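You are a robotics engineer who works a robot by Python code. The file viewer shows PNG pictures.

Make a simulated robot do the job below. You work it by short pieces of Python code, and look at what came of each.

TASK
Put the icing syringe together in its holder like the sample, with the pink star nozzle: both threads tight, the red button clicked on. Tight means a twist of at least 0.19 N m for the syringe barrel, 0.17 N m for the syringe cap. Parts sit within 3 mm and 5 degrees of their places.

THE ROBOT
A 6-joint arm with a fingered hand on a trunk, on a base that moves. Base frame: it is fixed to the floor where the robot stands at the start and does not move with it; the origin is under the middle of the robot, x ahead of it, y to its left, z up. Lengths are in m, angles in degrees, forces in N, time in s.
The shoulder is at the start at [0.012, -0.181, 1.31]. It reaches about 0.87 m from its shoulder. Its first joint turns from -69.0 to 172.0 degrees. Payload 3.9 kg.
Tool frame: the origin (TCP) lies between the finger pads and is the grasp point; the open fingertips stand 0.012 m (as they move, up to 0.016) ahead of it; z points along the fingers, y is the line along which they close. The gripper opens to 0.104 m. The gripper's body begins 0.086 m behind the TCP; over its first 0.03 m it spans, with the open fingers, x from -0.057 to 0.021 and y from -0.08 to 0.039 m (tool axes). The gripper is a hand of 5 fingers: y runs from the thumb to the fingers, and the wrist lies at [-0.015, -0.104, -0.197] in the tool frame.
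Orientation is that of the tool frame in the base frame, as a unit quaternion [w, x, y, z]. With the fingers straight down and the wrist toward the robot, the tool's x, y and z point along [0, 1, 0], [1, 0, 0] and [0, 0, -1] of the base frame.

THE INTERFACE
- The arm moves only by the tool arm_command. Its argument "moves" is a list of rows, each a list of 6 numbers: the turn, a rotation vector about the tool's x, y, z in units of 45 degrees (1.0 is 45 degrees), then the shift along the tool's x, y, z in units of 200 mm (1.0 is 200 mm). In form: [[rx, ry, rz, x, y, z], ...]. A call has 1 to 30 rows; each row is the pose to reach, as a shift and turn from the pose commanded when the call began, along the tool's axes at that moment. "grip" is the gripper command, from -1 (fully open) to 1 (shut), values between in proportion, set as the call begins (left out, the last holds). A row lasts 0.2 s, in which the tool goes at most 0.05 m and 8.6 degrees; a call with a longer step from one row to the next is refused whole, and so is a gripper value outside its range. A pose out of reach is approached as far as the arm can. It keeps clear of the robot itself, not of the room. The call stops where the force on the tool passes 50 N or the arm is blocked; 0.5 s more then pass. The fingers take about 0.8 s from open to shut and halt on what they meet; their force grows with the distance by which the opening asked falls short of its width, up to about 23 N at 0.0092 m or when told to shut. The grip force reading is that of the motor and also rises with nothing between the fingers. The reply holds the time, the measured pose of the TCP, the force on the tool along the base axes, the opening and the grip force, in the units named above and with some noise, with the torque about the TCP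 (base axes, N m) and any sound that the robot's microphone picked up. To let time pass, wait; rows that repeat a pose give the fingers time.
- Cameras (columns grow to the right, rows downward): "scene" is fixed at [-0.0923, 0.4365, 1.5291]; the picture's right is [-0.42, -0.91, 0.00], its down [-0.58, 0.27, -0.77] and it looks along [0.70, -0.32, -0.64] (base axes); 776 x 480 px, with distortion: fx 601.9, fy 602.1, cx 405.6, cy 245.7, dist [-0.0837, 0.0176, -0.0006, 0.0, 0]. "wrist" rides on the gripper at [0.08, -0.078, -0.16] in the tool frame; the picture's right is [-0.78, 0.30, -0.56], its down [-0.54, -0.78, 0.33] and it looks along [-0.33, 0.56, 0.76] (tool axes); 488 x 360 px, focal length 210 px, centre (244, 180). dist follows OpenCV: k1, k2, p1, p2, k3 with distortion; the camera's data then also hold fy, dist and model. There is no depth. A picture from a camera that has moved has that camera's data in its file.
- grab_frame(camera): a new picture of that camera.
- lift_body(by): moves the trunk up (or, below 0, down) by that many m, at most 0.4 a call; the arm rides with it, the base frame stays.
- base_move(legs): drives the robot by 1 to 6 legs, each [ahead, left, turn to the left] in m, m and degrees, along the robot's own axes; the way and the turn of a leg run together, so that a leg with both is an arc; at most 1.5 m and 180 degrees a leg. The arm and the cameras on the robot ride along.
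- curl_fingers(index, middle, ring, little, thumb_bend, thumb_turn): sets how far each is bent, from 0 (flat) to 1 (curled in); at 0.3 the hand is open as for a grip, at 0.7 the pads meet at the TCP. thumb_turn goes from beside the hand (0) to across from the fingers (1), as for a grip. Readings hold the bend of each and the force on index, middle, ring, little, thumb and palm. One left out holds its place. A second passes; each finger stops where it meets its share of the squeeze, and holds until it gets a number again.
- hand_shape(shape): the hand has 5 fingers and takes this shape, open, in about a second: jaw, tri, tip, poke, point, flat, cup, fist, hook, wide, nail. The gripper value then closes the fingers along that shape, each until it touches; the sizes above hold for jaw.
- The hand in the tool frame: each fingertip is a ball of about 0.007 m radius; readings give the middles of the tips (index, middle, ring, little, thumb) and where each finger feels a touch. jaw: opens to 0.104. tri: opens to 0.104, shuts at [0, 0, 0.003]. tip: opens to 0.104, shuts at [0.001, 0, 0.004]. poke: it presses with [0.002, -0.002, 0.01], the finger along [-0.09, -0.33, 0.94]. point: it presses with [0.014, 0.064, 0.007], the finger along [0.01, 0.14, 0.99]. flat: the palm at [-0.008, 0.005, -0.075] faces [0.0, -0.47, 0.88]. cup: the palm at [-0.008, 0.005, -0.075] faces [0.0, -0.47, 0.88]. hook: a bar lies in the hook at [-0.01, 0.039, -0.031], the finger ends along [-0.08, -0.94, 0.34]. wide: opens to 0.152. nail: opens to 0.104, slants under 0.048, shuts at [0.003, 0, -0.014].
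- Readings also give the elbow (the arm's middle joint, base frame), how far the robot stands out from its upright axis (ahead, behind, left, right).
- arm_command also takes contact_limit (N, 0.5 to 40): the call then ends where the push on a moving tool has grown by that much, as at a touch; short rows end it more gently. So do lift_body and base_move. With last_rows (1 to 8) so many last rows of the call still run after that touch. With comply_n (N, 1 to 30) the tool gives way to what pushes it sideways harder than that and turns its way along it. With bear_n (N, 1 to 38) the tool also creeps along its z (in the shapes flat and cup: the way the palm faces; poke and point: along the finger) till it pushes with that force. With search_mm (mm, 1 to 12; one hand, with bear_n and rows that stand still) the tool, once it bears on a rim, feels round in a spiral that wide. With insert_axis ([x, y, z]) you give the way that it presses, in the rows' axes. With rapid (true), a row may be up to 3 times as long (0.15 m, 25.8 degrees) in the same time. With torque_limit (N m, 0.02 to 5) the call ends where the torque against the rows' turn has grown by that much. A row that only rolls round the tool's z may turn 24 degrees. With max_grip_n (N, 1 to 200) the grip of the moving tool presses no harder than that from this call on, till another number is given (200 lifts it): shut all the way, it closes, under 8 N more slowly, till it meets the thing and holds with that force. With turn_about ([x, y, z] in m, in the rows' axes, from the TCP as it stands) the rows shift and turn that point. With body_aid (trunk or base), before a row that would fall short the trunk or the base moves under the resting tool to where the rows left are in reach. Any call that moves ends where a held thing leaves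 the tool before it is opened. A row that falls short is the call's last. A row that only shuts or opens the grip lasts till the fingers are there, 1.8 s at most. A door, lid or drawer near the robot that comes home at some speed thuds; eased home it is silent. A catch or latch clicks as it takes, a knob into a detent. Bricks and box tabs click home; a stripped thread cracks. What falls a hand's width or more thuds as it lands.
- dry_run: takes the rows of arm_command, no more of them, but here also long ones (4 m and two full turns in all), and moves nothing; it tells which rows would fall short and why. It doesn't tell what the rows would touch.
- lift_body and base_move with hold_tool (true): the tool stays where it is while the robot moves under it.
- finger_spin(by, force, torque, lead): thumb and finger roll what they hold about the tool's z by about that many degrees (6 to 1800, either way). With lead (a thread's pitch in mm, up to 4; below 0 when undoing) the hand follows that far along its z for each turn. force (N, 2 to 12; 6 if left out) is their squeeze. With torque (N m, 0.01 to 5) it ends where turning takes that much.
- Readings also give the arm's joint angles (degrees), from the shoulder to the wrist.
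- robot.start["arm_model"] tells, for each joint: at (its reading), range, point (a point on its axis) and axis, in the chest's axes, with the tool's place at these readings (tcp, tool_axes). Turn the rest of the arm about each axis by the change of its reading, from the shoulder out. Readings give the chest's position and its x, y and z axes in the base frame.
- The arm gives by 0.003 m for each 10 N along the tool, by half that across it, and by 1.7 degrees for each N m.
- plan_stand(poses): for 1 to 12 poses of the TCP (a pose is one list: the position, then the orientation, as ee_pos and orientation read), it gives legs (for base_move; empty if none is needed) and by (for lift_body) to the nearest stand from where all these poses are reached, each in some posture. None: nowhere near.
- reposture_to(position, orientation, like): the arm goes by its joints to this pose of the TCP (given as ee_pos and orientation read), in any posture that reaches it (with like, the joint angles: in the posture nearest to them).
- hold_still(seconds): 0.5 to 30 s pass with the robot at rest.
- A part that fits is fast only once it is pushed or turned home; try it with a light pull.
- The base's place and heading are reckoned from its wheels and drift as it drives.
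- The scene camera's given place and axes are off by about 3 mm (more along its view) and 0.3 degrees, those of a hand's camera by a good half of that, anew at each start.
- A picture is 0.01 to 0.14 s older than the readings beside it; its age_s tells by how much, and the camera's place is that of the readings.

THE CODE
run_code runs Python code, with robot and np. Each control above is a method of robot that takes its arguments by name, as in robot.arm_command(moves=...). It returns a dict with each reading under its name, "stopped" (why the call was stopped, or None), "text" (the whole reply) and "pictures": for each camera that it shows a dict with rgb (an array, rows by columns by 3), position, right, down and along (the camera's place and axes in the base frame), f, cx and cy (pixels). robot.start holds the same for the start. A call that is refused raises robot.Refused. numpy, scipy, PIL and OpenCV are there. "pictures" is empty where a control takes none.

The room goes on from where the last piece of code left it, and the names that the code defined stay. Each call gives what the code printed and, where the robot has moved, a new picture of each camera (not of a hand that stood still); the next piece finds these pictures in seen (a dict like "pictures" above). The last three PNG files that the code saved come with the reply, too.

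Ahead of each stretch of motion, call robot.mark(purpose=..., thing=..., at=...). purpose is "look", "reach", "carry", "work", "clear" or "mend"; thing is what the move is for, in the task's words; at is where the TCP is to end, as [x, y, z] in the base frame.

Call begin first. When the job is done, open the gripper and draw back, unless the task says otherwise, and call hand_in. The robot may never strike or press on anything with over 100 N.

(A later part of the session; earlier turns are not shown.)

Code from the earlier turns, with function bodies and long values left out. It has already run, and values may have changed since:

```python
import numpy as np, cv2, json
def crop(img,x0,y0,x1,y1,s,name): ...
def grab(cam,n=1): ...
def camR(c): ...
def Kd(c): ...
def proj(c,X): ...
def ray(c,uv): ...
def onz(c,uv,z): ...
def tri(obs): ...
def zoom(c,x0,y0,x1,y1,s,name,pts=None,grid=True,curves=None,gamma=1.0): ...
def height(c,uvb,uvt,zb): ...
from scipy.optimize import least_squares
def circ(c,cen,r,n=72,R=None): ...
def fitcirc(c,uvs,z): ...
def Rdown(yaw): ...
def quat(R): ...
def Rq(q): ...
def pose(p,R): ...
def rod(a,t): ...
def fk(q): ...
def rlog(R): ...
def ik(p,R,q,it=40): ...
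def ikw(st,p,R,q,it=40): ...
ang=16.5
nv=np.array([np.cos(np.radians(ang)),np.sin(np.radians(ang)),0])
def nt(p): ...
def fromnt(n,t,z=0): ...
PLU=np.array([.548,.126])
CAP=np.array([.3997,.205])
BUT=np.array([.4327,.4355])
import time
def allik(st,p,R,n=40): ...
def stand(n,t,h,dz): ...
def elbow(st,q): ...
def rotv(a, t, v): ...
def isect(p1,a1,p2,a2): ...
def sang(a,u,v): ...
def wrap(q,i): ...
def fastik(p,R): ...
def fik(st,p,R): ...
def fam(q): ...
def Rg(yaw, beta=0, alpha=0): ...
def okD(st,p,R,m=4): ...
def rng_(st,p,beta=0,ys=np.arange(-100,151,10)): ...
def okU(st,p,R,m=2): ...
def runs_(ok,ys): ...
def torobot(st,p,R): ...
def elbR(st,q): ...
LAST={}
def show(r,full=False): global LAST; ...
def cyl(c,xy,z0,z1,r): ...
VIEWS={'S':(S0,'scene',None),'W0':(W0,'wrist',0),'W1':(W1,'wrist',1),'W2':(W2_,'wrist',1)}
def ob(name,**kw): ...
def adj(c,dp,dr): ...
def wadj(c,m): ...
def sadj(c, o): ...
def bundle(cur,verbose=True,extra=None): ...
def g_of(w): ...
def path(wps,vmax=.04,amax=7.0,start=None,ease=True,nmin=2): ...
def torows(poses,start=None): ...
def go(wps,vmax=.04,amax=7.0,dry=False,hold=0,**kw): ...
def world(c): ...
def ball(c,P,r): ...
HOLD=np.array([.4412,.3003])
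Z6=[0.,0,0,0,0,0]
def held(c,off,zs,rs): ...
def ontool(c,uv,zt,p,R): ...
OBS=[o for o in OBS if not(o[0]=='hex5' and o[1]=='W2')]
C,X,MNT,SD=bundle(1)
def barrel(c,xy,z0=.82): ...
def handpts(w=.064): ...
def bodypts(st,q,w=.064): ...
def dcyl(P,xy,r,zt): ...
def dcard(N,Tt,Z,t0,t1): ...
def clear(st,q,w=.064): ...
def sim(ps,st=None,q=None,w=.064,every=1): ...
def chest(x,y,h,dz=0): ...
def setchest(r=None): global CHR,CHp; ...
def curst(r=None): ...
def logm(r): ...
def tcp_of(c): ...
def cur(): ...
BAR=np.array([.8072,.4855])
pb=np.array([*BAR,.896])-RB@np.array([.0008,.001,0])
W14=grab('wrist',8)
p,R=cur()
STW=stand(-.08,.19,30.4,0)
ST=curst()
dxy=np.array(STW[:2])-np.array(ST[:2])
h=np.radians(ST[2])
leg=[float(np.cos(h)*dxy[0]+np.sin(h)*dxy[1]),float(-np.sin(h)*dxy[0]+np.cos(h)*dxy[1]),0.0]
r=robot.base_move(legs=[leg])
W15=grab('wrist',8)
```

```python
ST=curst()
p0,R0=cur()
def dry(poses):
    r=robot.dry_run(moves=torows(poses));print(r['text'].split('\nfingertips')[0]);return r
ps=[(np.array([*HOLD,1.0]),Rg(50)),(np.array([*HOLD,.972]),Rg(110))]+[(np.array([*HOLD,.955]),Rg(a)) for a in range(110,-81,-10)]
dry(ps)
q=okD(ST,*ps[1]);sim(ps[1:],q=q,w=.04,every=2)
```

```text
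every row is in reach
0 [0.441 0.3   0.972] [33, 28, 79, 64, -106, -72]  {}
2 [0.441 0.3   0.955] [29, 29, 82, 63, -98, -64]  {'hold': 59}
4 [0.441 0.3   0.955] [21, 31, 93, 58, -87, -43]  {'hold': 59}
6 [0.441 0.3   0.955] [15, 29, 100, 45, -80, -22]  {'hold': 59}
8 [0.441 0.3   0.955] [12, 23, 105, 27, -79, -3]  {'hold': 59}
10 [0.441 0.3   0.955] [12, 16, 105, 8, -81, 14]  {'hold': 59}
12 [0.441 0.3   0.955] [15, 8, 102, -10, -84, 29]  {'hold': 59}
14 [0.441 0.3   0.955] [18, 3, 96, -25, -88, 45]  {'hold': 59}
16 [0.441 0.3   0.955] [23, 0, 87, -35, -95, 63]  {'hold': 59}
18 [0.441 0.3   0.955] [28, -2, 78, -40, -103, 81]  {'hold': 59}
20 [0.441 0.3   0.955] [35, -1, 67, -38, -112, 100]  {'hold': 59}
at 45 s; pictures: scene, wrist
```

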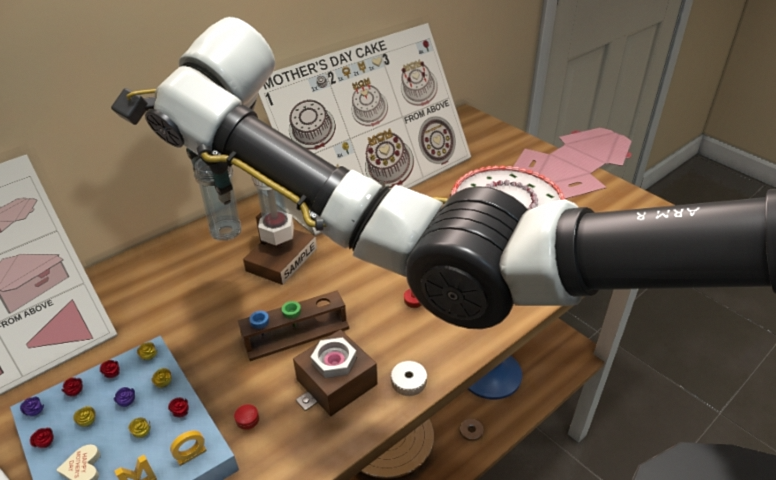

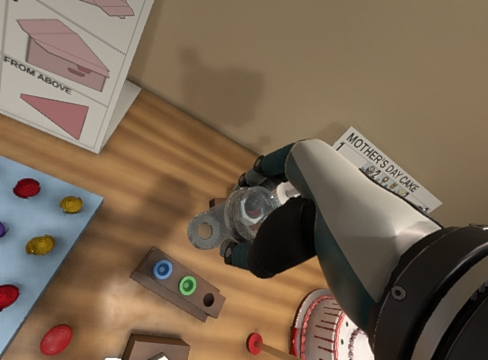

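```python
R100=Rg(100)
bo=np.array([.0012,-.0012,0])   # barrel axis in the tool frame
ph=np.array([*HOLD,.974])-R100@bo
wp=[(ph+[.012,.006,.022],Rg(88)),(ph,R100)]
sim(path(wp,vmax=.03,amax=7.8),w=.04,every=3)
robot.mark(purpose='carry',thing='syringe barrel',at=[*HOLD.tolist(),.96])
r=go(wp,vmax=.03,amax=7.8);print(ph,cur()[0],r['fingertips'])
W16=grab('wrist',8);S16=grab('scene',8)
zoom(W16,160,170,290,290,8,'a.png',curves=world(W16),gamma=.8)
zoom(S16,290,270,380,390,8,'b.png',gamma=.8)
zoom(W16,160,170,290,290,8,'c.png',gamma=.8)
```

```text
0 [0.593 0.388 1.086] [55, 10, 58, -11, -80, 27]  {}
3 [0.56  0.369 1.064] [44, 15, 76, 8, -83, 7]  {}
6 [0.526 0.349 1.042] [37, 22, 85, 28, -86, -10]  {}
9 [0.492 0.33  1.021] [32, 27, 89, 46, -88, -28]  {}
12 [0.458 0.31  0.999] [29, 31, 89, 60, -94, -47]  {}
15 [0.442 0.302 0.974] [30, 30, 84, 64, -100, -62]  {}
{'time_s': 48.1, 'stopped': None, 'ee_pos': [0.4398, 0.3036, 0.9752], 'orientation': [-0.001, -0.23, 0.973, 0.003], 'force': [0.0, -0.6, -0.6], 'wrist_torque': [0.02, -0.01, -0.04], 'opening': 0.0329, 'grasp_force': 13.9, 'finger forces': [6.3, 7.1, 0.0, 0.1, 13.2, 0.0], 'joint angles': [29.3, 29.2, 0.0, 85.4, 63.7, -99.8, -61.1], 'robot x, y, heading': [-0.1328, 0.1537, 47.2], 'trunk travel left (down, up)': [-0.441, 0.016]}
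[0.4417 0.3019 0.974 ] [0.4391 0.3023 0.9755] [[0.0097, 0.0229, 0.0041], [-0.009, 0.0204, 0.0036], [-0.0247, -0.0042, -0.0646], [-0.037, -0.006, -0.0708], [0.0, -0.0276, 0.0029]]
at 48 s; pictures: scene, wrist, a.png, b.png, c.png
```

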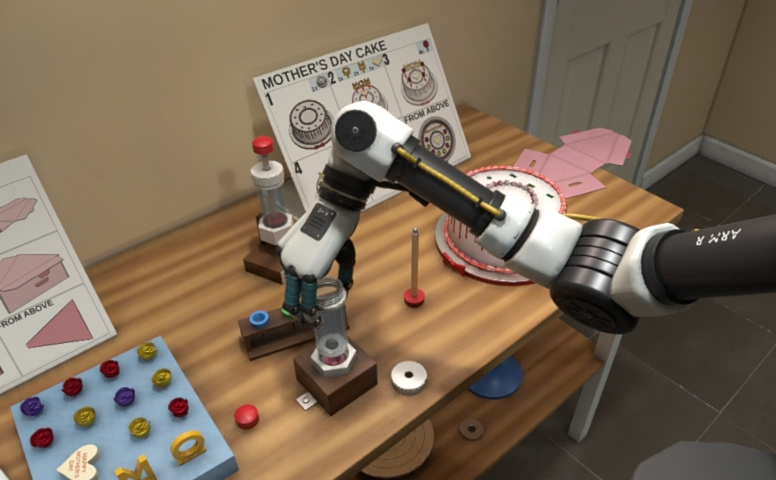

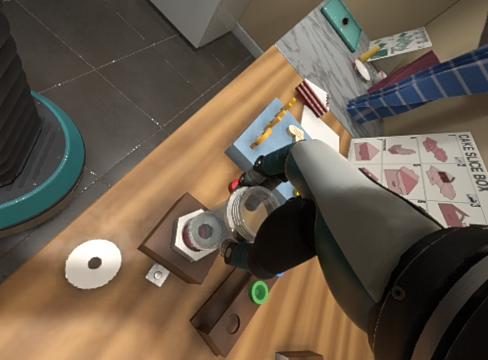

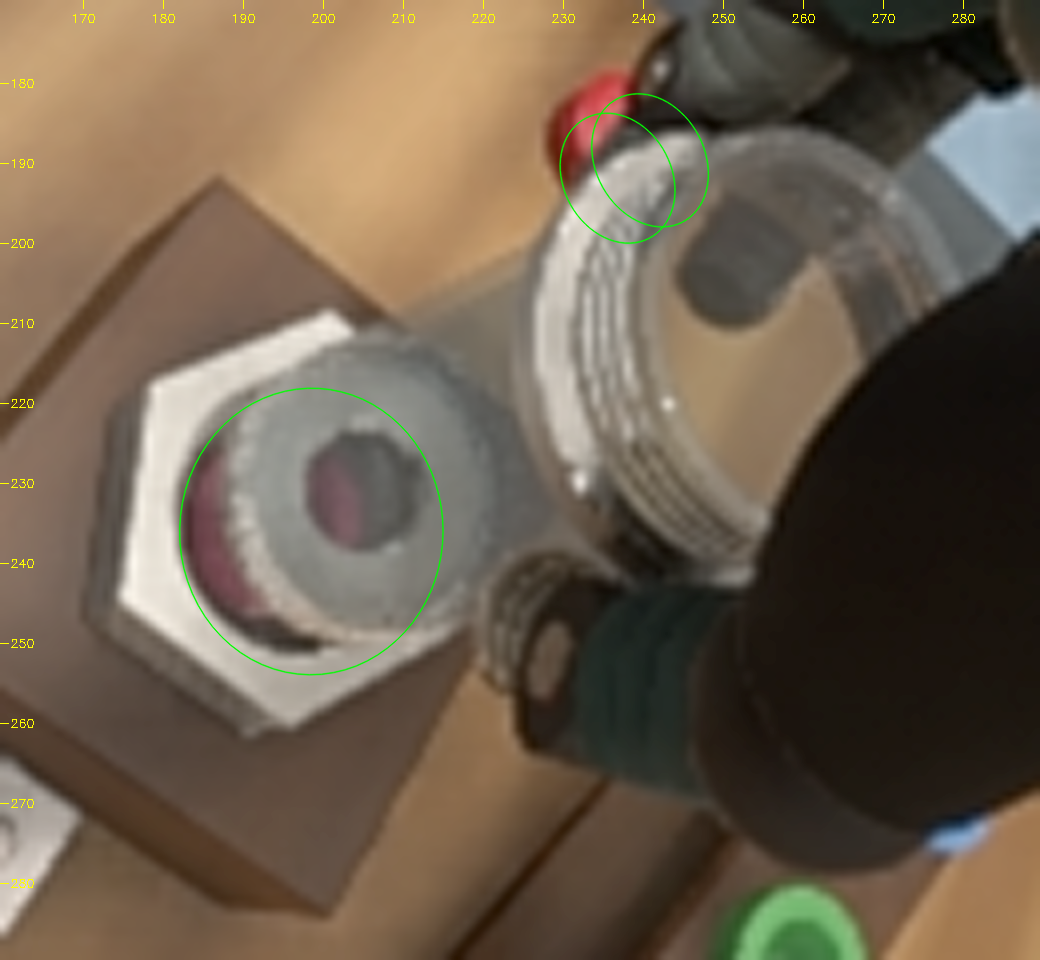

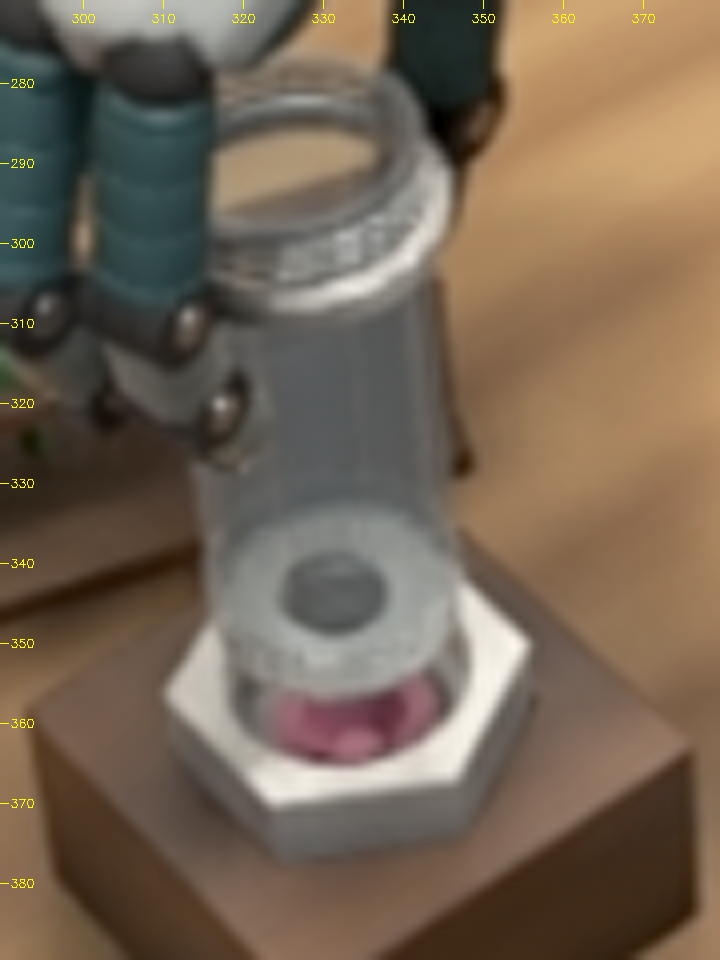

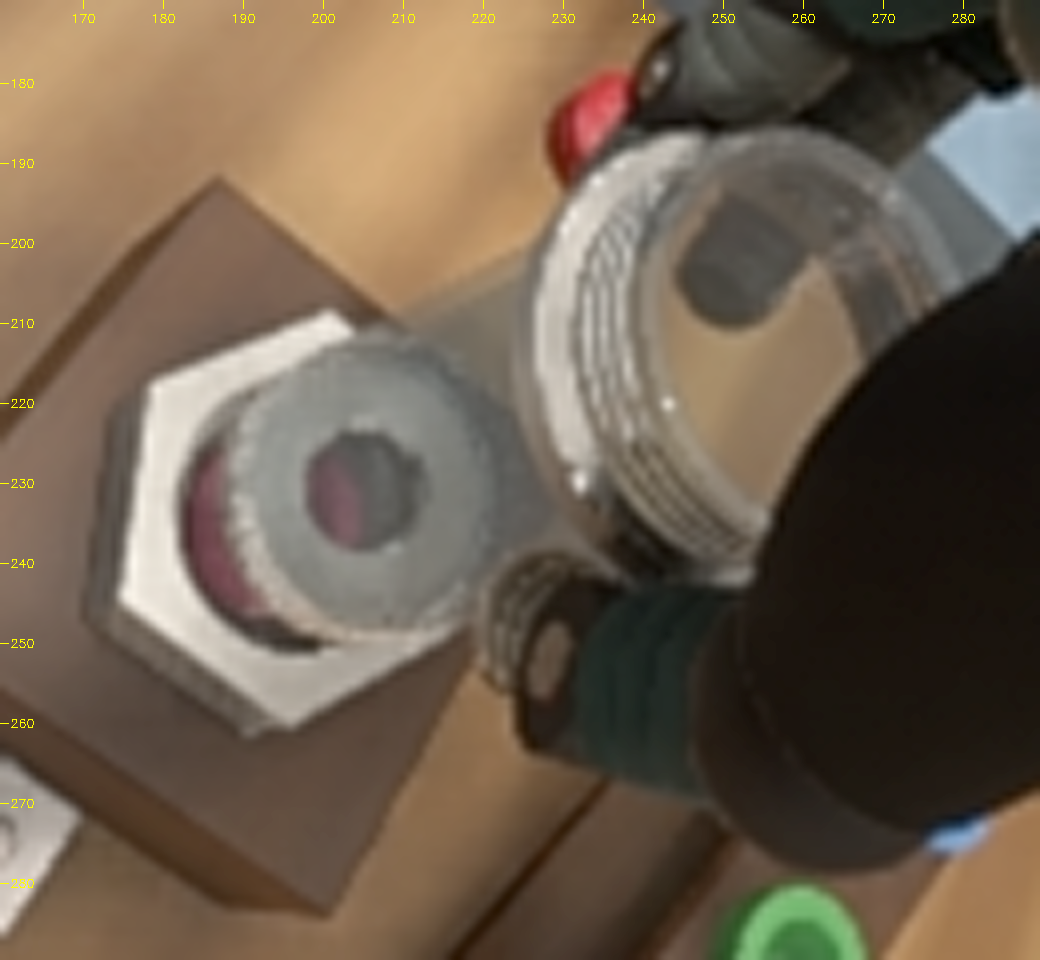

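```python
import inspect
def bundle(cur,verbose=True,sp=.0004,sr=.12):
    names=sorted({o[0] for o in OBS});wv=[k for k,v in VIEWS.items() if v[1]=='wrist'];ns=max(v[2] for v in VIEWS.values() if v[1]=='wrist')+1
    X0=[tri([(VIEWS[v][0],uv) for nn,v,uv in OBS if nn==n])[0] for n in names]
    def cams(x):
        m=x[:6];s=x[6:12];od=x[12:12+3*ns].reshape(ns,3);pv=x[12+3*ns:12+3*ns+6*len(wv)].reshape(-1,6)
        od=np.cumsum(od,0);od=od-od[cur];C={}
        for k,(c,kind,si) in VIEWS.items():
            if kind=='scene':C[k]=sadj(adj(c,s[:3],s[3:]),od[0])
            else:
                e=pv[wv.index(k)];C[k]=sadj(adj(wadj(c,m),e[:3],e[3:]),od[si])
        return C
    nc=12+3*ns+6*len(wv)
    sig=np.r_[[.0015]*3,[np.radians(.17)]*3,[.003]*3,[np.radians(.3)]*3,[.003,.003,np.radians(.3)]*ns,([sp]*3+[np.radians(sr)]*3)*len(wv)]
    byv={k:([names.index(o[0]) for o in OBS if o[1]==k],np.array([o[2] for o in OBS if o[1]==k])) for k in VIEWS}
    def f(x):
        C=cams(x);X=x[nc:].reshape(-1,3)
        rr=np.concatenate([((proj(C[k],X[i])-uv)/.3).ravel() for k,(i,uv) in byv.items() if len(i)])
        return np.r_[np.sign(rr)*np.sqrt(2*4*(np.sqrt(1+rr**2/4)-1)),x[:nc]/sig]
    s=least_squares(f,np.r_[np.zeros(nc),np.ravel(X0)],method='lm',x_scale=1e-3)
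    C=cams(s.x);X=dict(zip(names,s.x[nc:].reshape(-1,3)))
    sd=np.sqrt(np.diag(np.linalg.pinv(s.jac.T@s.jac)))
    if verbose:
        print('mount mm',s.x[:3]*1e3,'deg',np.degrees(s.x[3:6]),'sd',sd[:3]*1e3,np.degrees(sd[3:6]))
        print('scene mm',s.x[6:9]*1e3,'deg',np.degrees(s.x[9:12]),'odo',(s.x[12:12+3*ns].reshape(-1,3)*[1e3,1e3,57.3]).round(2).tolist())
        print('big res',[(n,v,(proj(C[v],X[n])[0]-uv).round(1)) for n,v,uv in OBS if np.abs(proj(C[v],X[n])[0]-uv).max()>.7])
    return C,X,s.x[:6],dict(zip(names,sd[nc:].reshape(-1,3)))
def match(view,uvs,cands):
    c=VIEWS[view][0]
    for uv in uvs:
        d={k:np.linalg.norm(proj(c,X[k])[0]-uv) for k in cands};k=min(d,key=d.get);print(k,round(d[k],1),end='; ');OBS.append((k,view,uv))
    print()
HEX=['hex%d'%i for i in range(6)];HC=['hFL','hFR','hBL','hBR']
VIEWS['W16']=(W16,'wrist',2);VIEWS['W15']=(W15,'wrist',2)
match('W16',[(178.3,217.7),(200.8,208),(174.2,244.5),(196,260.3),(187,191.6),(200.7,284.3)],HEX+HC)
match('W15',[(161.5,352),(132.5,340.5),(189.7,346)],HEX+HC)
ob('pist',W15=(256.3,344));ob('cap',S=(408.6,374.4),W16=(95,263))
ob('bb',S=(331.3,343.7),W16=(205,231))
t0=time.time();C,X,MNT,SD=bundle(2);print(time.time()-t0)
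hc=np.mean([X[k] for k in HEX],0);print('nut',hc,'barrel hole',X['bb'],X['bb']-hc,'cap',X['cap'],'pist',X['pist'])
p,R=tcp_of(W16);print(p,R.T@(X['bb']-p),R[:,2])
zoom(W16,50,220,140,310,8,'a.png')
def axiscirc(c,b,ax,hs,rs):
    ax=ax/np.linalg.norm(ax);a=np.cross(ax,[1,0,0]);a/=np.linalg.norm(a);Rm=np.c_[a,np.cross(ax,a),ax]
    return [circ(c,b+ax*h,r,R=Rm) for h,r in zip(hs,rs)]
b0=X['bb']-[0,0,.002];hs=[0,.002,.092,.096,.108];rs=[.021,.009,.025,.025,.0218]
zoom(W16,160,170,290,290,8,'b.png',curves=axiscirc(C['W16'],b0,np.array([0,0,1.]),hs,rs),gamma=.8)
zoom(S16,290,270,380,390,8,'c.png',curves=axiscirc(C['S'],b0,np.array([0,0,1.]),hs,rs),gamma=.8)
```

```text
hex3 2.8; hex4 3.5; hex2 3.7; hex1 3.6; hFL 2.9; hBR 3.3; 
hex0 6.1; hBL 4.4; hBR 2.2; 
mount mm [1.7385 1.2045 0.8994] deg [-0.037   0.0732  0.2012] sd [1.0429 0.8832 1.1986] [0.1008 0.1132 0.1189]
scene mm [-1.0255 -2.9079  0.6694] deg [-0.0048 -0.1467 -0.0555] odo [[0.0, 0.0, 0.0], [2.4, -2.26, -0.16], [1.72, -3.98, -0.1]]
big res [('hex5', 'W8', array([-0.1,  0.7])), ('hex3', 'W8', array([0.7, 0.1])), ('hex0', 'W15', array([1. , 3.3])), ('hBR', 'W15', array([-0.7, -0.1])), ('pist', 'W15', array([-1. , -0.2]))]
6.801787614822388
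nut [0.4406 0.3028 0.8841] barrel hole [0.4412 0.3032 0.903 ] [0.0006 0.0004 0.0189] cap [0.3994 0.2067 0.8342] pist [0.5443 0.1295 0.834 ]
[0.4391 0.3023 0.9755] [-0.0021 -0.0006  0.0725] [-0.0006  0.0067 -1.    ]
at 48 s; pictures: a.png, b.png, c.png
```

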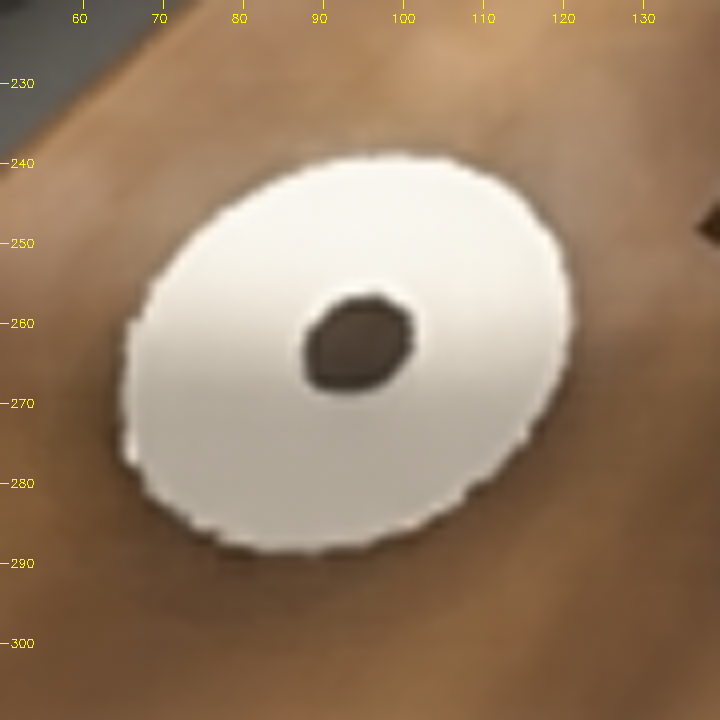

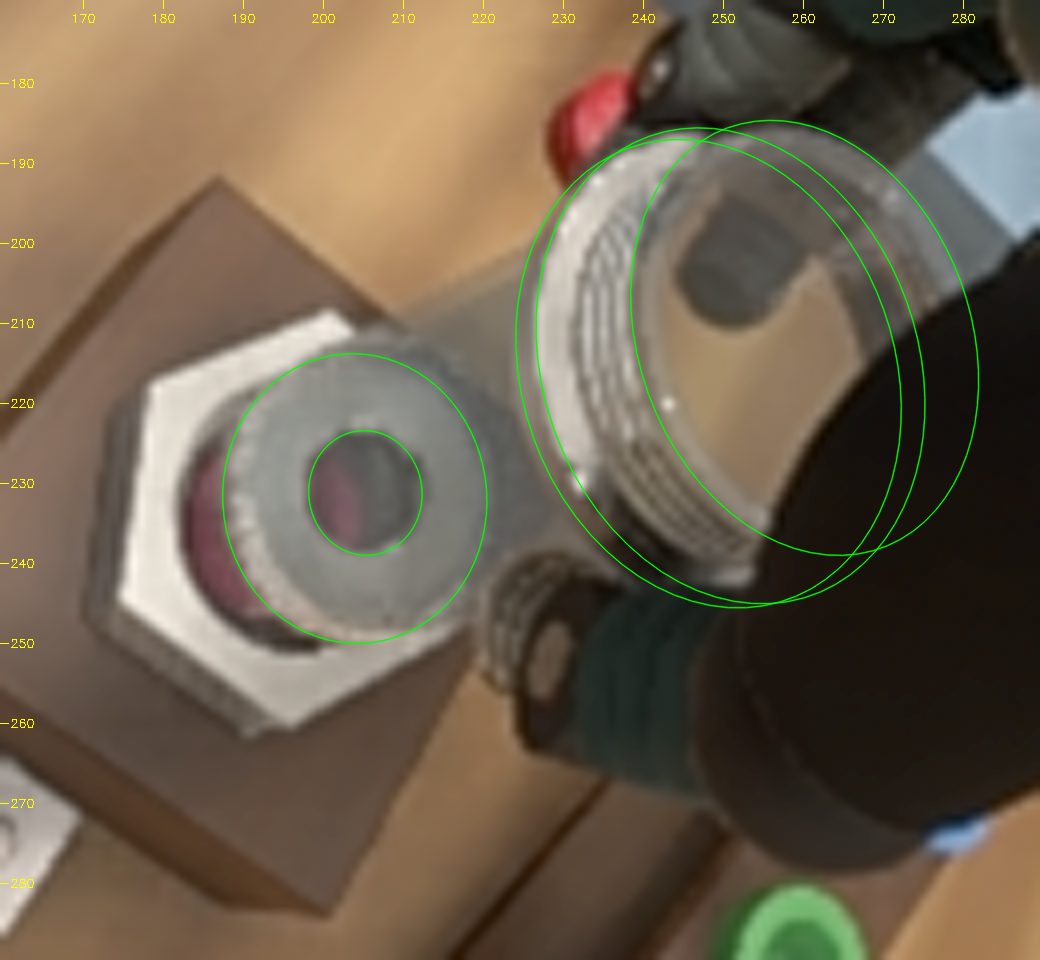

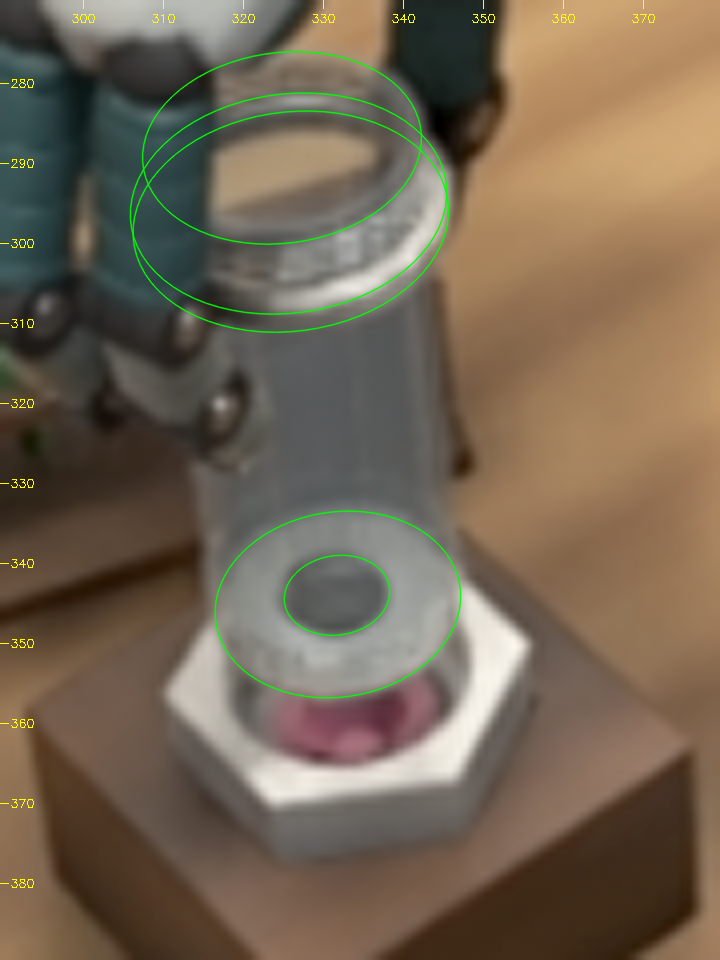

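```python
OBS=[o for o in OBS if o[1]!='W15'];del VIEWS['W15']
HOLD=hc[:2].copy()
p,R=cur()
robot.mark(purpose='carry',thing='syringe barrel',at=(p+[0,0,-.02]).tolist())
ps=[(p+[-.0005,-.0003,-z],R) for z in (.004,.008,.012,.014,.016,.0175,.019,.0205,.022,.0235,.025,.0265)]
r=robot.arm_command(moves=torows(ps),contact_limit=3);show(r,True);print(cur()[0]-p)
W17=grab('wrist',8);S17=grab('scene',8)
zoom(W17,160,170,290,290,8,'a.png',gamma=.8)
zoom(S17,290,280,380,390,8,'b.png',gamma=.8)
```

```text
time_s: 50.5
ee_pos: [0.4397, 0.2996, 0.9568]
orientation: [0.001, -0.229, 0.973, 0.002]
force: [0.3, 1.2, 1.5]
wrist_torque: [0.03, 0.0, 0.02]
opening: 0.0329
grasp_force: 14.0
shape: tri
bend: [0.58, 0.59, 1.0, 1.0, 0.55, 1.0]
finger forces: [6.7, 8.1, 0.0, 0.0, 13.5, 0.0]
fingertips: [[0.0097, 0.0229, 0.0041], [-0.0087, 0.0227, 0.004], [-0.0247, -0.0042, -0.0646], [-0.037, -0.006, -0.0708], [0.0, -0.0276, 0.0029]]
touch: [[0.0059, 0.0185, 0.004], [-0.0067, 0.0179, 0.0039], -, -, [-0.0005, -0.0225, 0.0036]]
joint angles: [28.3, 28.8, 0.0, 83.5, 63.0, -98.1, -63.3]
elbow: [0.2329, 0.0497, 1.0953]
joints allow a turn about the tool's z of: [180.0, -30.0]
trunk travel left (down, up): [-0.441, 0.016]
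robot x, y, heading: [-0.1328, 0.1538, 47.2]
stands out: [0.564, 0.32, 0.284, 0.474]
chest position: [-0.1512, 0.1325, 1.3365]
chest axes: [[0.6817, 0.7316, -0.0022], [-0.7316, 0.6817, 0.0031], [0.0038, -0.0005, 1.0]]
stopped in row 9: the force on the tool changed by as much as was asked; the commanded pose now lies on the row's line, as far along as the tool got
[ 0.001  -0.0042 -0.0189]
at 50 s; pictures: scene, wrist, a.png, b.png
```

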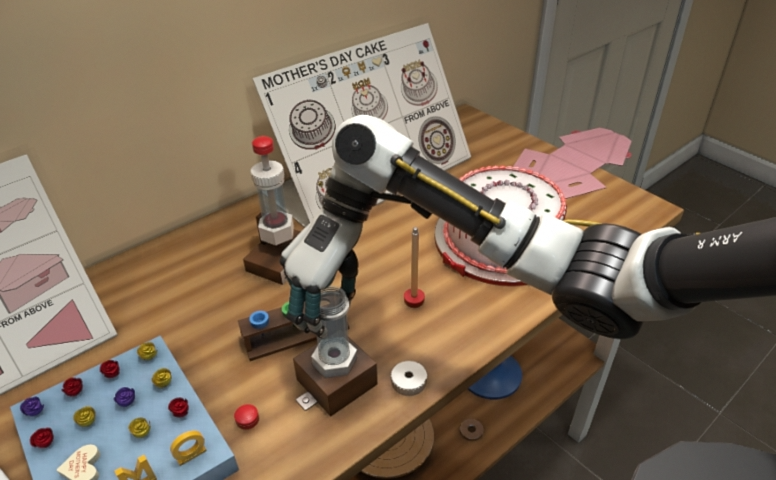

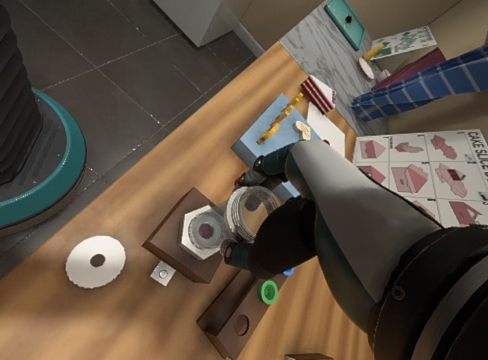

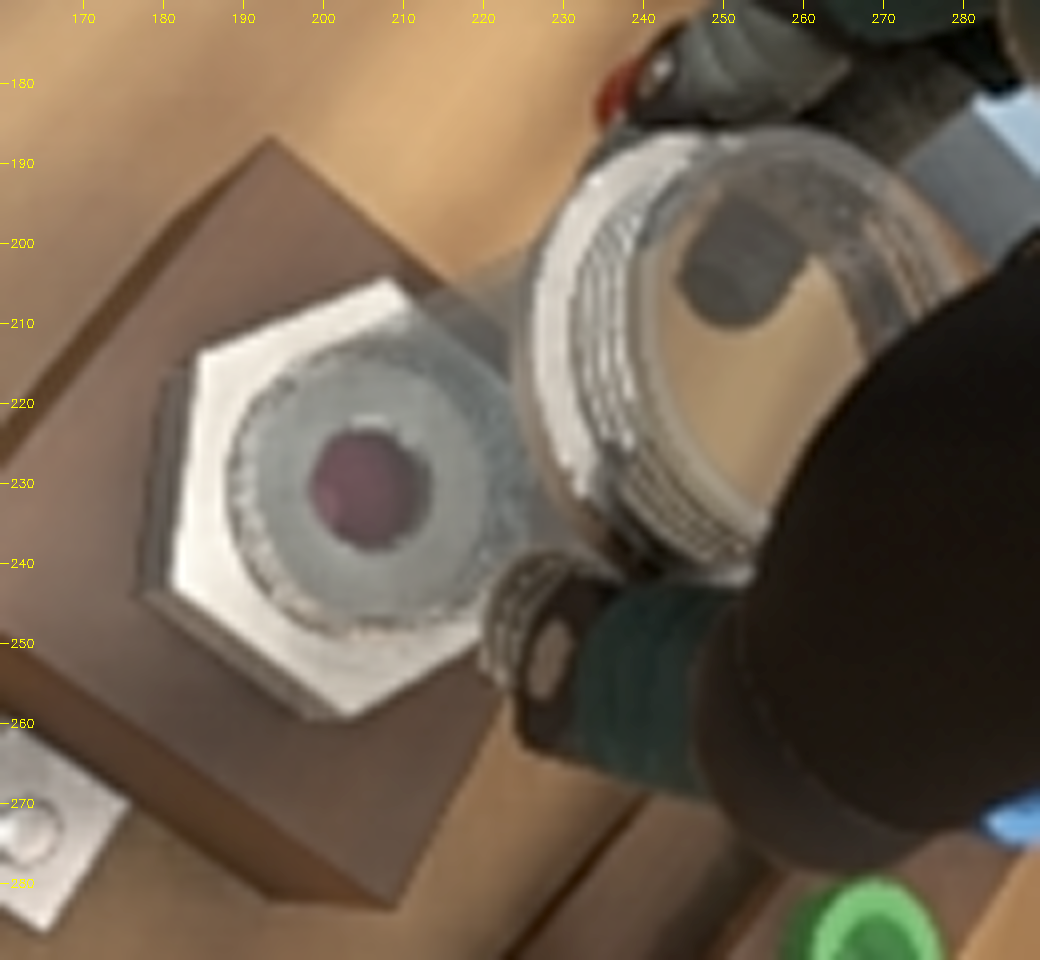

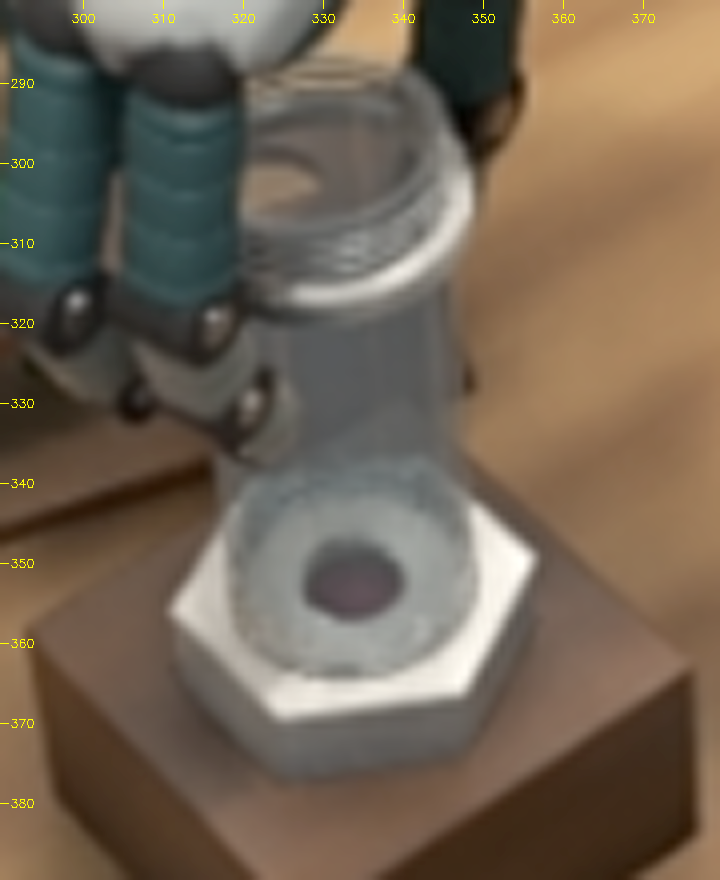

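```python
VIEWS['W17']=(W17,'wrist',2)
match('W17',[(193.3,186.7),(209,283.3)],HC);ob('cap',W17=(97.5,260.5))
ob('bb2',S=(333.7,352),W17=(206,230.7))
ob('n3',S=(347.7,366.2),W17=(208.3,204.2));
C,X,MNT,SD=bundle(2)
hc=np.mean([X[k] for k in HEX],0);print('nut',hc,'barrel hole',X['bb2'],X['bb2']-hc,'holder',np.mean([X[k] for k in HC],0))
print('nut now wrist',fitcirc(C['W17'],[(184.3,213.7),(208.3,204.2),(180.7,242),(203,259.3)],hc[2]))
print('nut now scene',fitcirc(C['S'],[(311,355.7),(356.7,349.3),(347.7,366.2),(324.5,369.3)],hc[2]))
OBS=[o for o in OBS if o[0]!='n3']
p,R=tcp_of(W17);print(p,R.T@(X['bb2']-p),R[:,2],p+R@np.array([-.0008,-.0015,0.004]))
zoom(W17,50,220,140,310,8,'a.png',pts=[(97.5,260.5)])
```

```text
hFL 3.0; hBR 2.7; 
mount mm [0.5147 0.4069 0.1365] deg [-0.049   0.1595  0.1625] sd [1.2078 1.14   1.2931] [0.1121 0.1176 0.1206]
scene mm [-1.1892 -1.239  -0.0391] deg [-0.0144 -0.0963  0.0338] odo [[0.0, 0.0, 0.0], [0.48, -0.75, -0.06], [1.75, -0.35, -0.01]]
big res [('hex5', 'W8', array([-0.1,  0.7])), ('hex5', 'W7', array([0.7, 0.1])), ('hex3', 'W8', array([0.8, 0.1])), ('n3', 'S', array([-17. ,  -0.4])), ('n3', 'W17', array([-4.1, -0.1]))]
nut [0.4399 0.3005 0.8855] barrel hole [0.4406 0.2991 0.886 ] [ 0.0007 -0.0014  0.0005] holder [0.44   0.3004 0.869 ]
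nut now wrist (array([0.44  , 0.2993, 0.8855]), np.float64(0.03195382330462213), np.float64(5.117249996137302e-05))
nut now scene (array([0.4407, 0.299 , 0.8855]), np.float64(0.031738418759625006), np.float64(0.00024433762729653835))
[0.4401 0.2981 0.9565] [-0.0008  0.0002  0.0706] [-0.002   0.0067 -1.    ] [0.4415 0.2972 0.9525]
at 50 s; pictures: a.png
```

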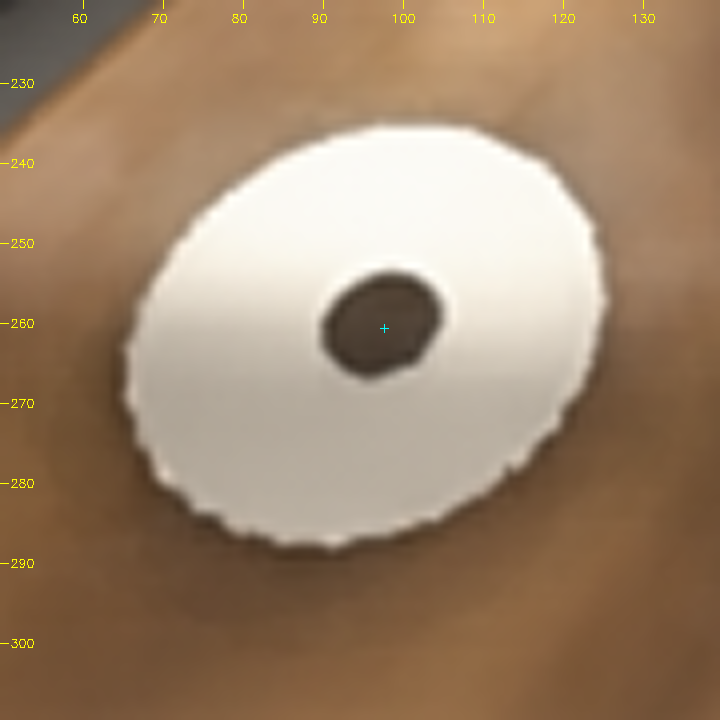

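```python
HOLD=np.array([.4402,.3010])
p,R=cur();z_start=p[2]
sh=R.T@np.array([-.0005,.0017,0])
rows=[]
angs=[0,4]+list(np.arange(12,157,8))
for i,a in enumerate(angs):
    rows.append([0,0,float(a/45),float(sh[0]/.2),float(sh[1]/.2),0.])
robot.mark(purpose='work',thing='syringe barrel',at=[*HOLD.tolist(),.954])
r=robot.arm_command(moves=rows,bear_n=4,torque_limit=.16,turn_about=[-.0005,-.001,0]);show(r,True);print(cur()[0],cur()[0]-p)
W18=grab('wrist',8);S18=grab('scene',8)
zoom(W18,160,170,290,290,8,'a.png',gamma=.8)
zoom(S18,290,280,380,390,8,'b.png',gamma=.8)
```

```text
time_s: 55.1
ee_pos: [0.4404, 0.3, 0.9547]
orientation: [-0.001, 0.904, 0.427, 0.003]
force: [0.0, -1.5, 3.8]
wrist_torque: [0.01, 0.01, 0.02]
opening: 0.0319
grasp_force: 14.3
shape: tri
bend: [0.58, 0.59, 1.0, 1.0, 0.56, 1.0]
finger forces: [6.2, 8.3, 0.0, 0.0, 14.1, 0.1]
fingertips: [[0.0077, 0.0226, 0.0044], [-0.0087, 0.0215, 0.0038], [-0.0247, -0.0042, -0.0646], [-0.037, -0.006, -0.0708], [0.0, -0.0276, 0.0029]]
touch: [[0.0082, 0.0176, 0.0042], [-0.0068, 0.0165, 0.003], -, -, [0.0001, -0.0222, 0.0033]]
joint angles: [26.9, -1.7, 0.0, 80.3, -39.4, -101.4, 77.2]
elbow: [0.1147, 0.1755, 1.058]
joints allow a turn about the tool's z of: [30.0, -180.0]
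trunk travel left (down, up): [-0.441, 0.016]
robot x, y, heading: [-0.1328, 0.1537, 47.2]
stands out: [0.525, 0.32, 0.284, 0.383]
chest position: [-0.1525, 0.1323, 1.3379]
chest axes: [[0.6817, 0.7316, -0.0019], [-0.7316, 0.6817, 0.0017], [0.0026, 0.0002, 1.0]]
[0.4406 0.2981 0.9554] [ 0.0004 -0.0001 -0.0011]
at 55 s; pictures: scene, wrist, a.png, b.png
```

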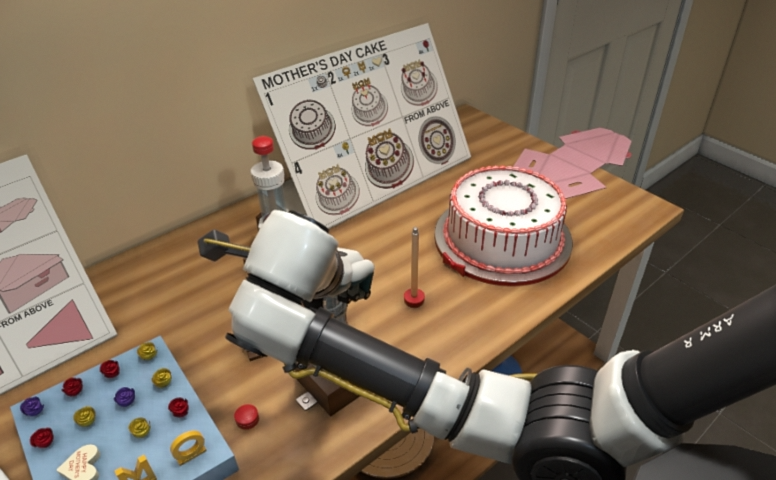

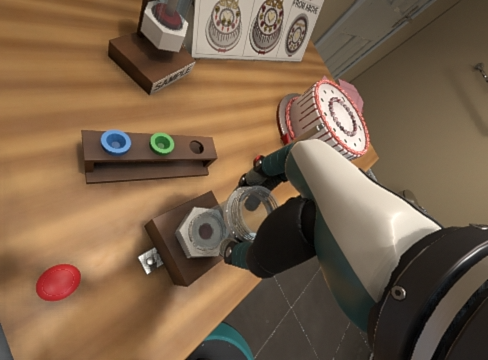

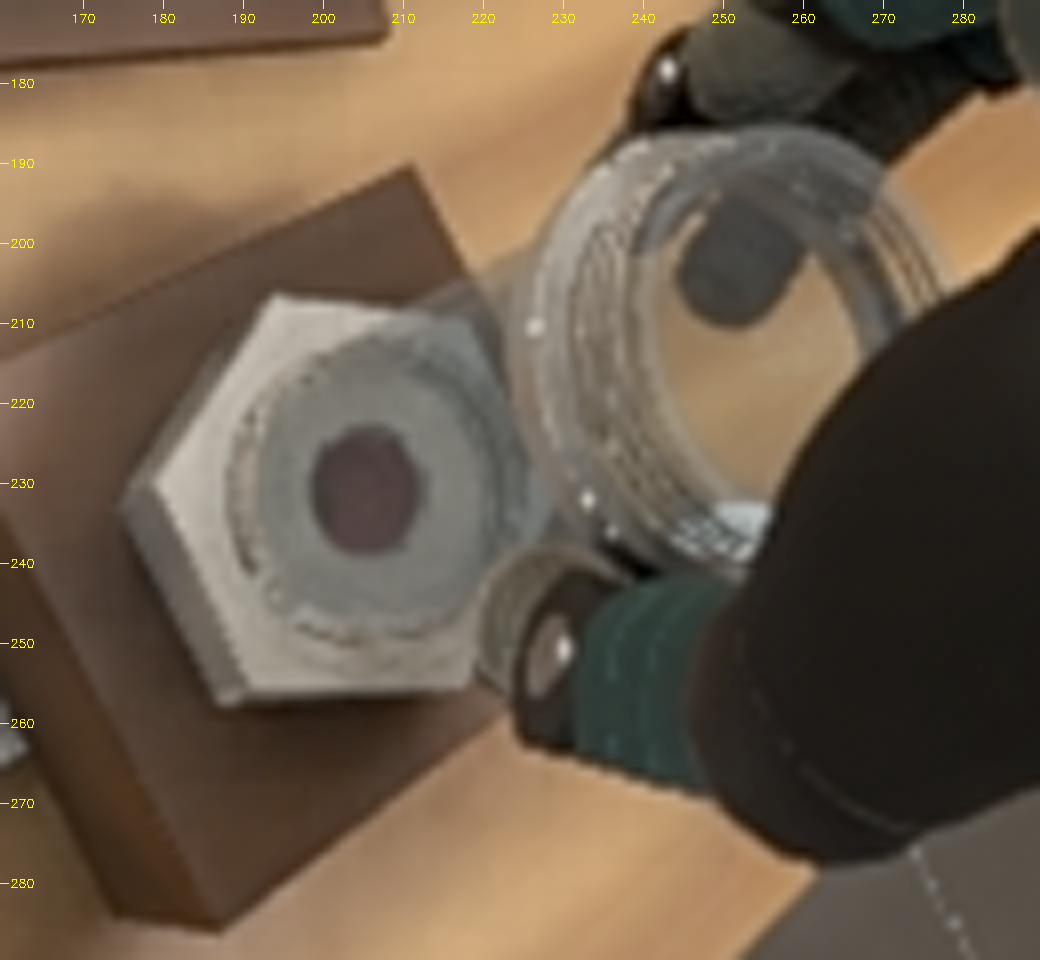

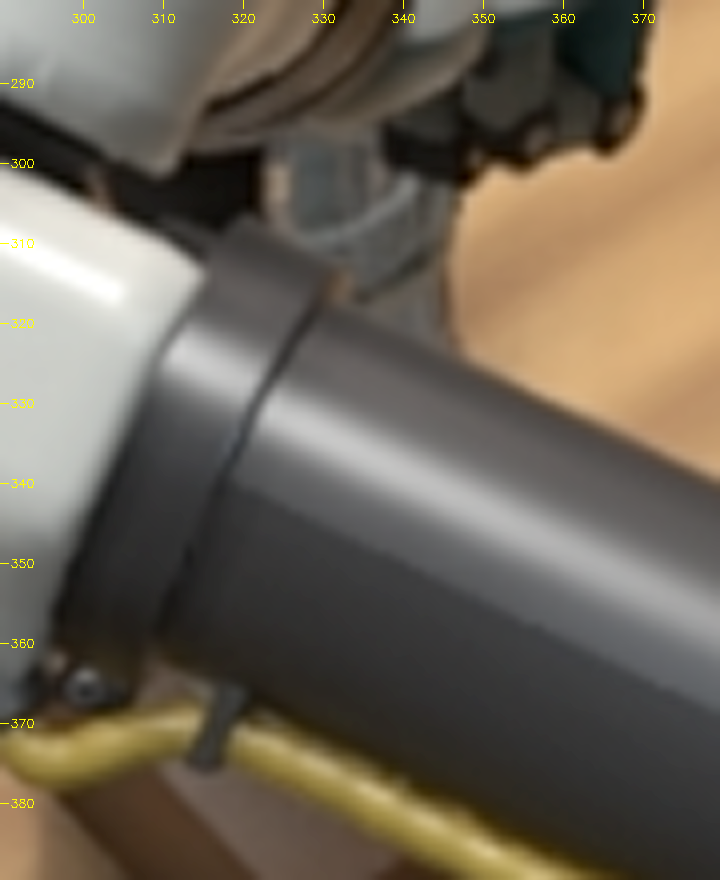

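```python
AX=[-.0005,-.001,0]
def rollrows(total,step=20,lead=True):
    n=int(np.ceil(abs(total)/step))+1
    w=np.ones(n);w[0]=.55;w[-1]=.45
    a=np.cumsum(w)/w.sum()*total
    return ([Z6] if lead else [])+[[0.,0.,float(x/45),0.,0.,0.] for x in a]
def yawof(R): return (np.degrees(np.arctan2(R[1,1],R[0,1]))-ang+180)%360-180
def brief(r):
    global LAST;LAST=r;p,R=cur()
    print('t',r['time_s'],'pos',r['ee_pos'],'yaw %.1f'%yawof(R),'F',r['force'],r.get('mean force',''),'T',r['wrist_torque'],'open',r['opening'],'grip',r['grasp_force'],r['finger forces'],'|',r['stopped'],[l for l in r['text'].split('\n') if ':' not in l or 'sound' in l or 'heard' in l])
robot.mark(purpose='work',thing='syringe barrel',at=[*HOLD.tolist(),.954])
r=robot.arm_command(moves=rollrows(-160),grip=g_of(.056));brief(r)
W19=grab('wrist',8);S19=grab('scene',8)
zoom(W19,160,170,290,290,8,'a.png',gamma=.8)
zoom(S19,290,280,380,390,8,'b.png',gamma=.8)
```

```text
t 59.1 pos [0.4411, 0.2999, 0.9538] yaw 104.1 F [0.0, 1.0, -0.4]  T [-0.03, 0.03, 0.01] open 0.0565 grip 0.0 [0.0, 0.0, 0.2, 0.1, 0.0, 0.2] | None []
at 59 s; pictures: scene, wrist, a.png, b.png
```

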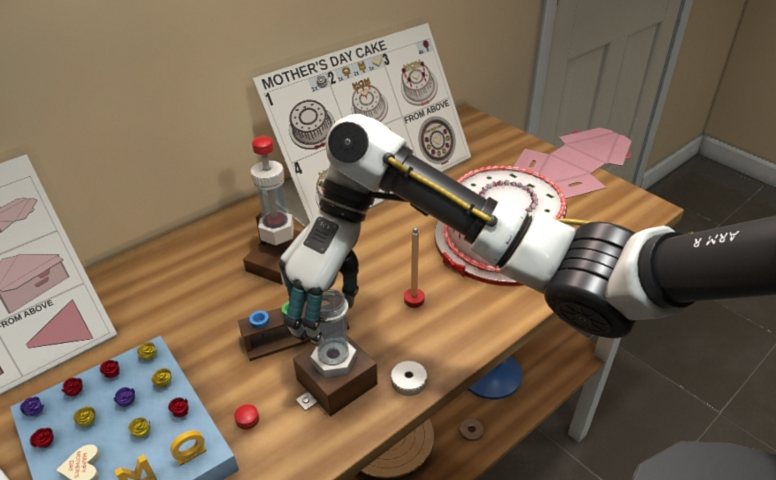

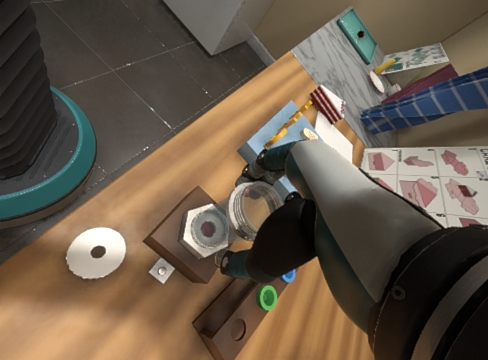

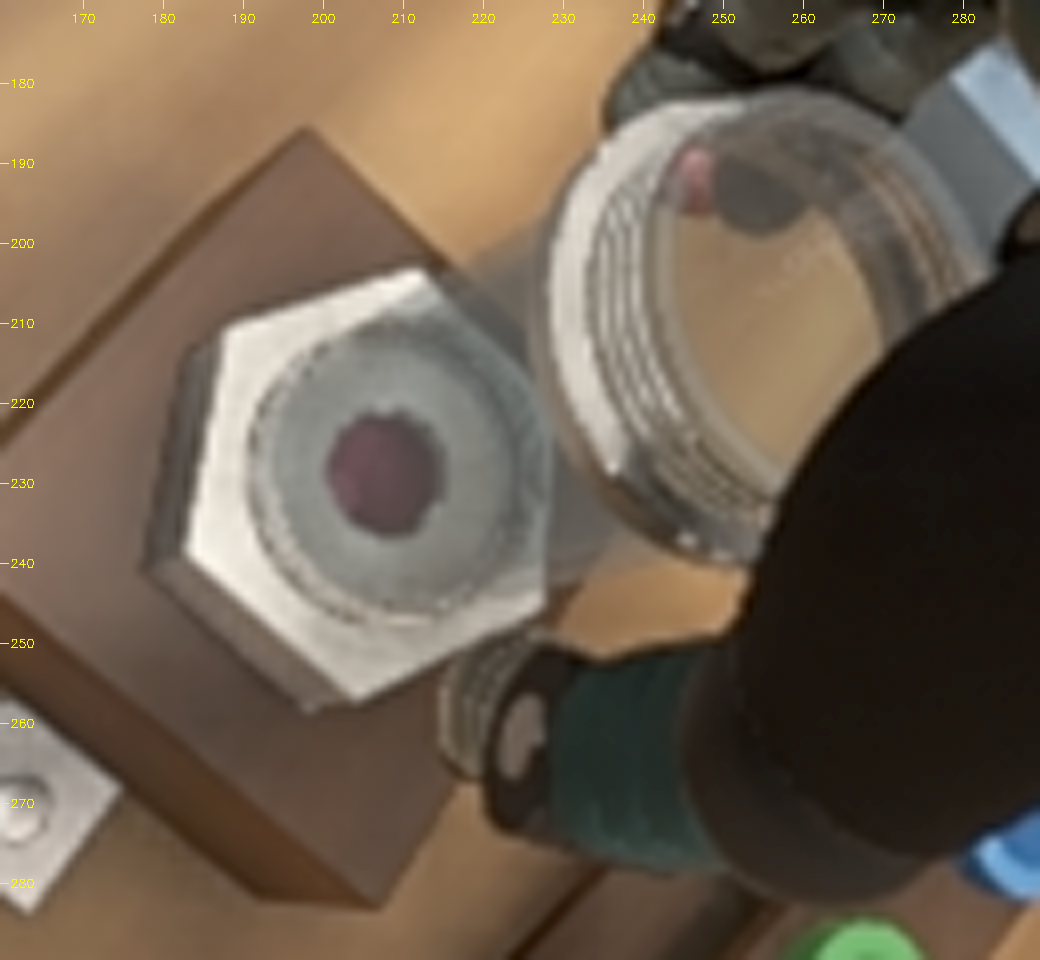

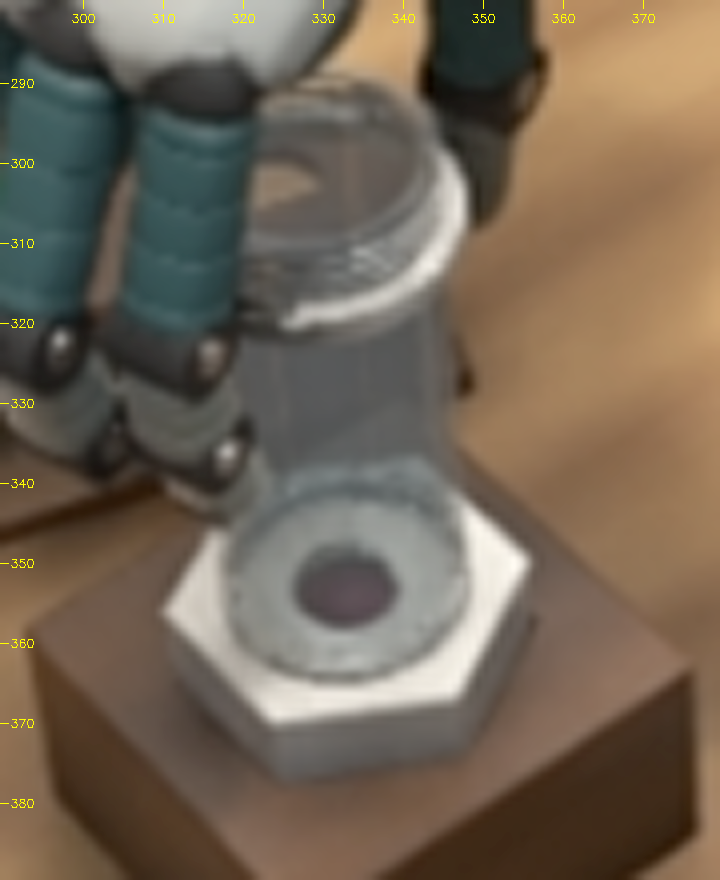

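```python
p,R=tcp_of(W19)
print('bottom',ontool(W19,(207.7,229.2),.0705,p,R),'ref',ontool(W16,(205,231),.0725,*tcp_of(W16)))
def stroke(total,sh=(0,0),lim=.24,step=16,grip_n=20,bear=3):
    rows=rollrows(total,step)
    if np.any(sh):
        s=[float(sh[0]/.2),float(sh[1]/.2),0.]
        n=int(np.ceil(total/8.4))+1;w=np.ones(n);w[0]=.6;w[-1]=.5
        rows=[[0.,0.,0.]+s]*3+[[0.,0.,float(x/45)]+s for x in np.cumsum(w)/w.sum()*total]
    r=robot.arm_command(moves=rows,grip=1,max_grip_n=grip_n,bear_n=bear,torque_limit=lim);brief(r);return r
robot.mark(purpose='work',thing='syringe barrel',at=[*HOLD.tolist(),.952])
rows=[[0,0,0,-.0003/.2,.0018/.2,0]]*3
n=12;w=np.ones(n);w[0]=.55;w[-1]=.45
rows+=[[0.,0.,float(x/45),-.0003/.2,.0018/.2,0.] for x in np.cumsum(w)/w.sum()*165]
try:
    r=robot.arm_command(moves=rows,grip=1,max_grip_n=20,bear_n=3,torque_limit=.22);brief(r);print(r['fingertips'])
except robot.Refused as e: print('refused',e)
```

```text
bottom [-0.0005  0.0015  0.0705] ref [ 0.001  -0.0012  0.0725]
t 62.5 pos [0.4399, 0.3, 0.952] yaw -61.1 F [-1.6, -0.5, 3.2]  T [-0.03, -0.01, 0.02] open 0.0313 grip 19.5 [11.0, 8.8, 0.0, 0.1, 20.6, 0.1] | None []
[[0.009, 0.0227, 0.0039], [-0.0096, 0.0217, 0.0042], [-0.026, -0.0049, -0.0654], [-0.0368, -0.0048, -0.0696], [-0.0001, -0.0264, 0.0034]]
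at 63 s; pictures: scene, wrist
```

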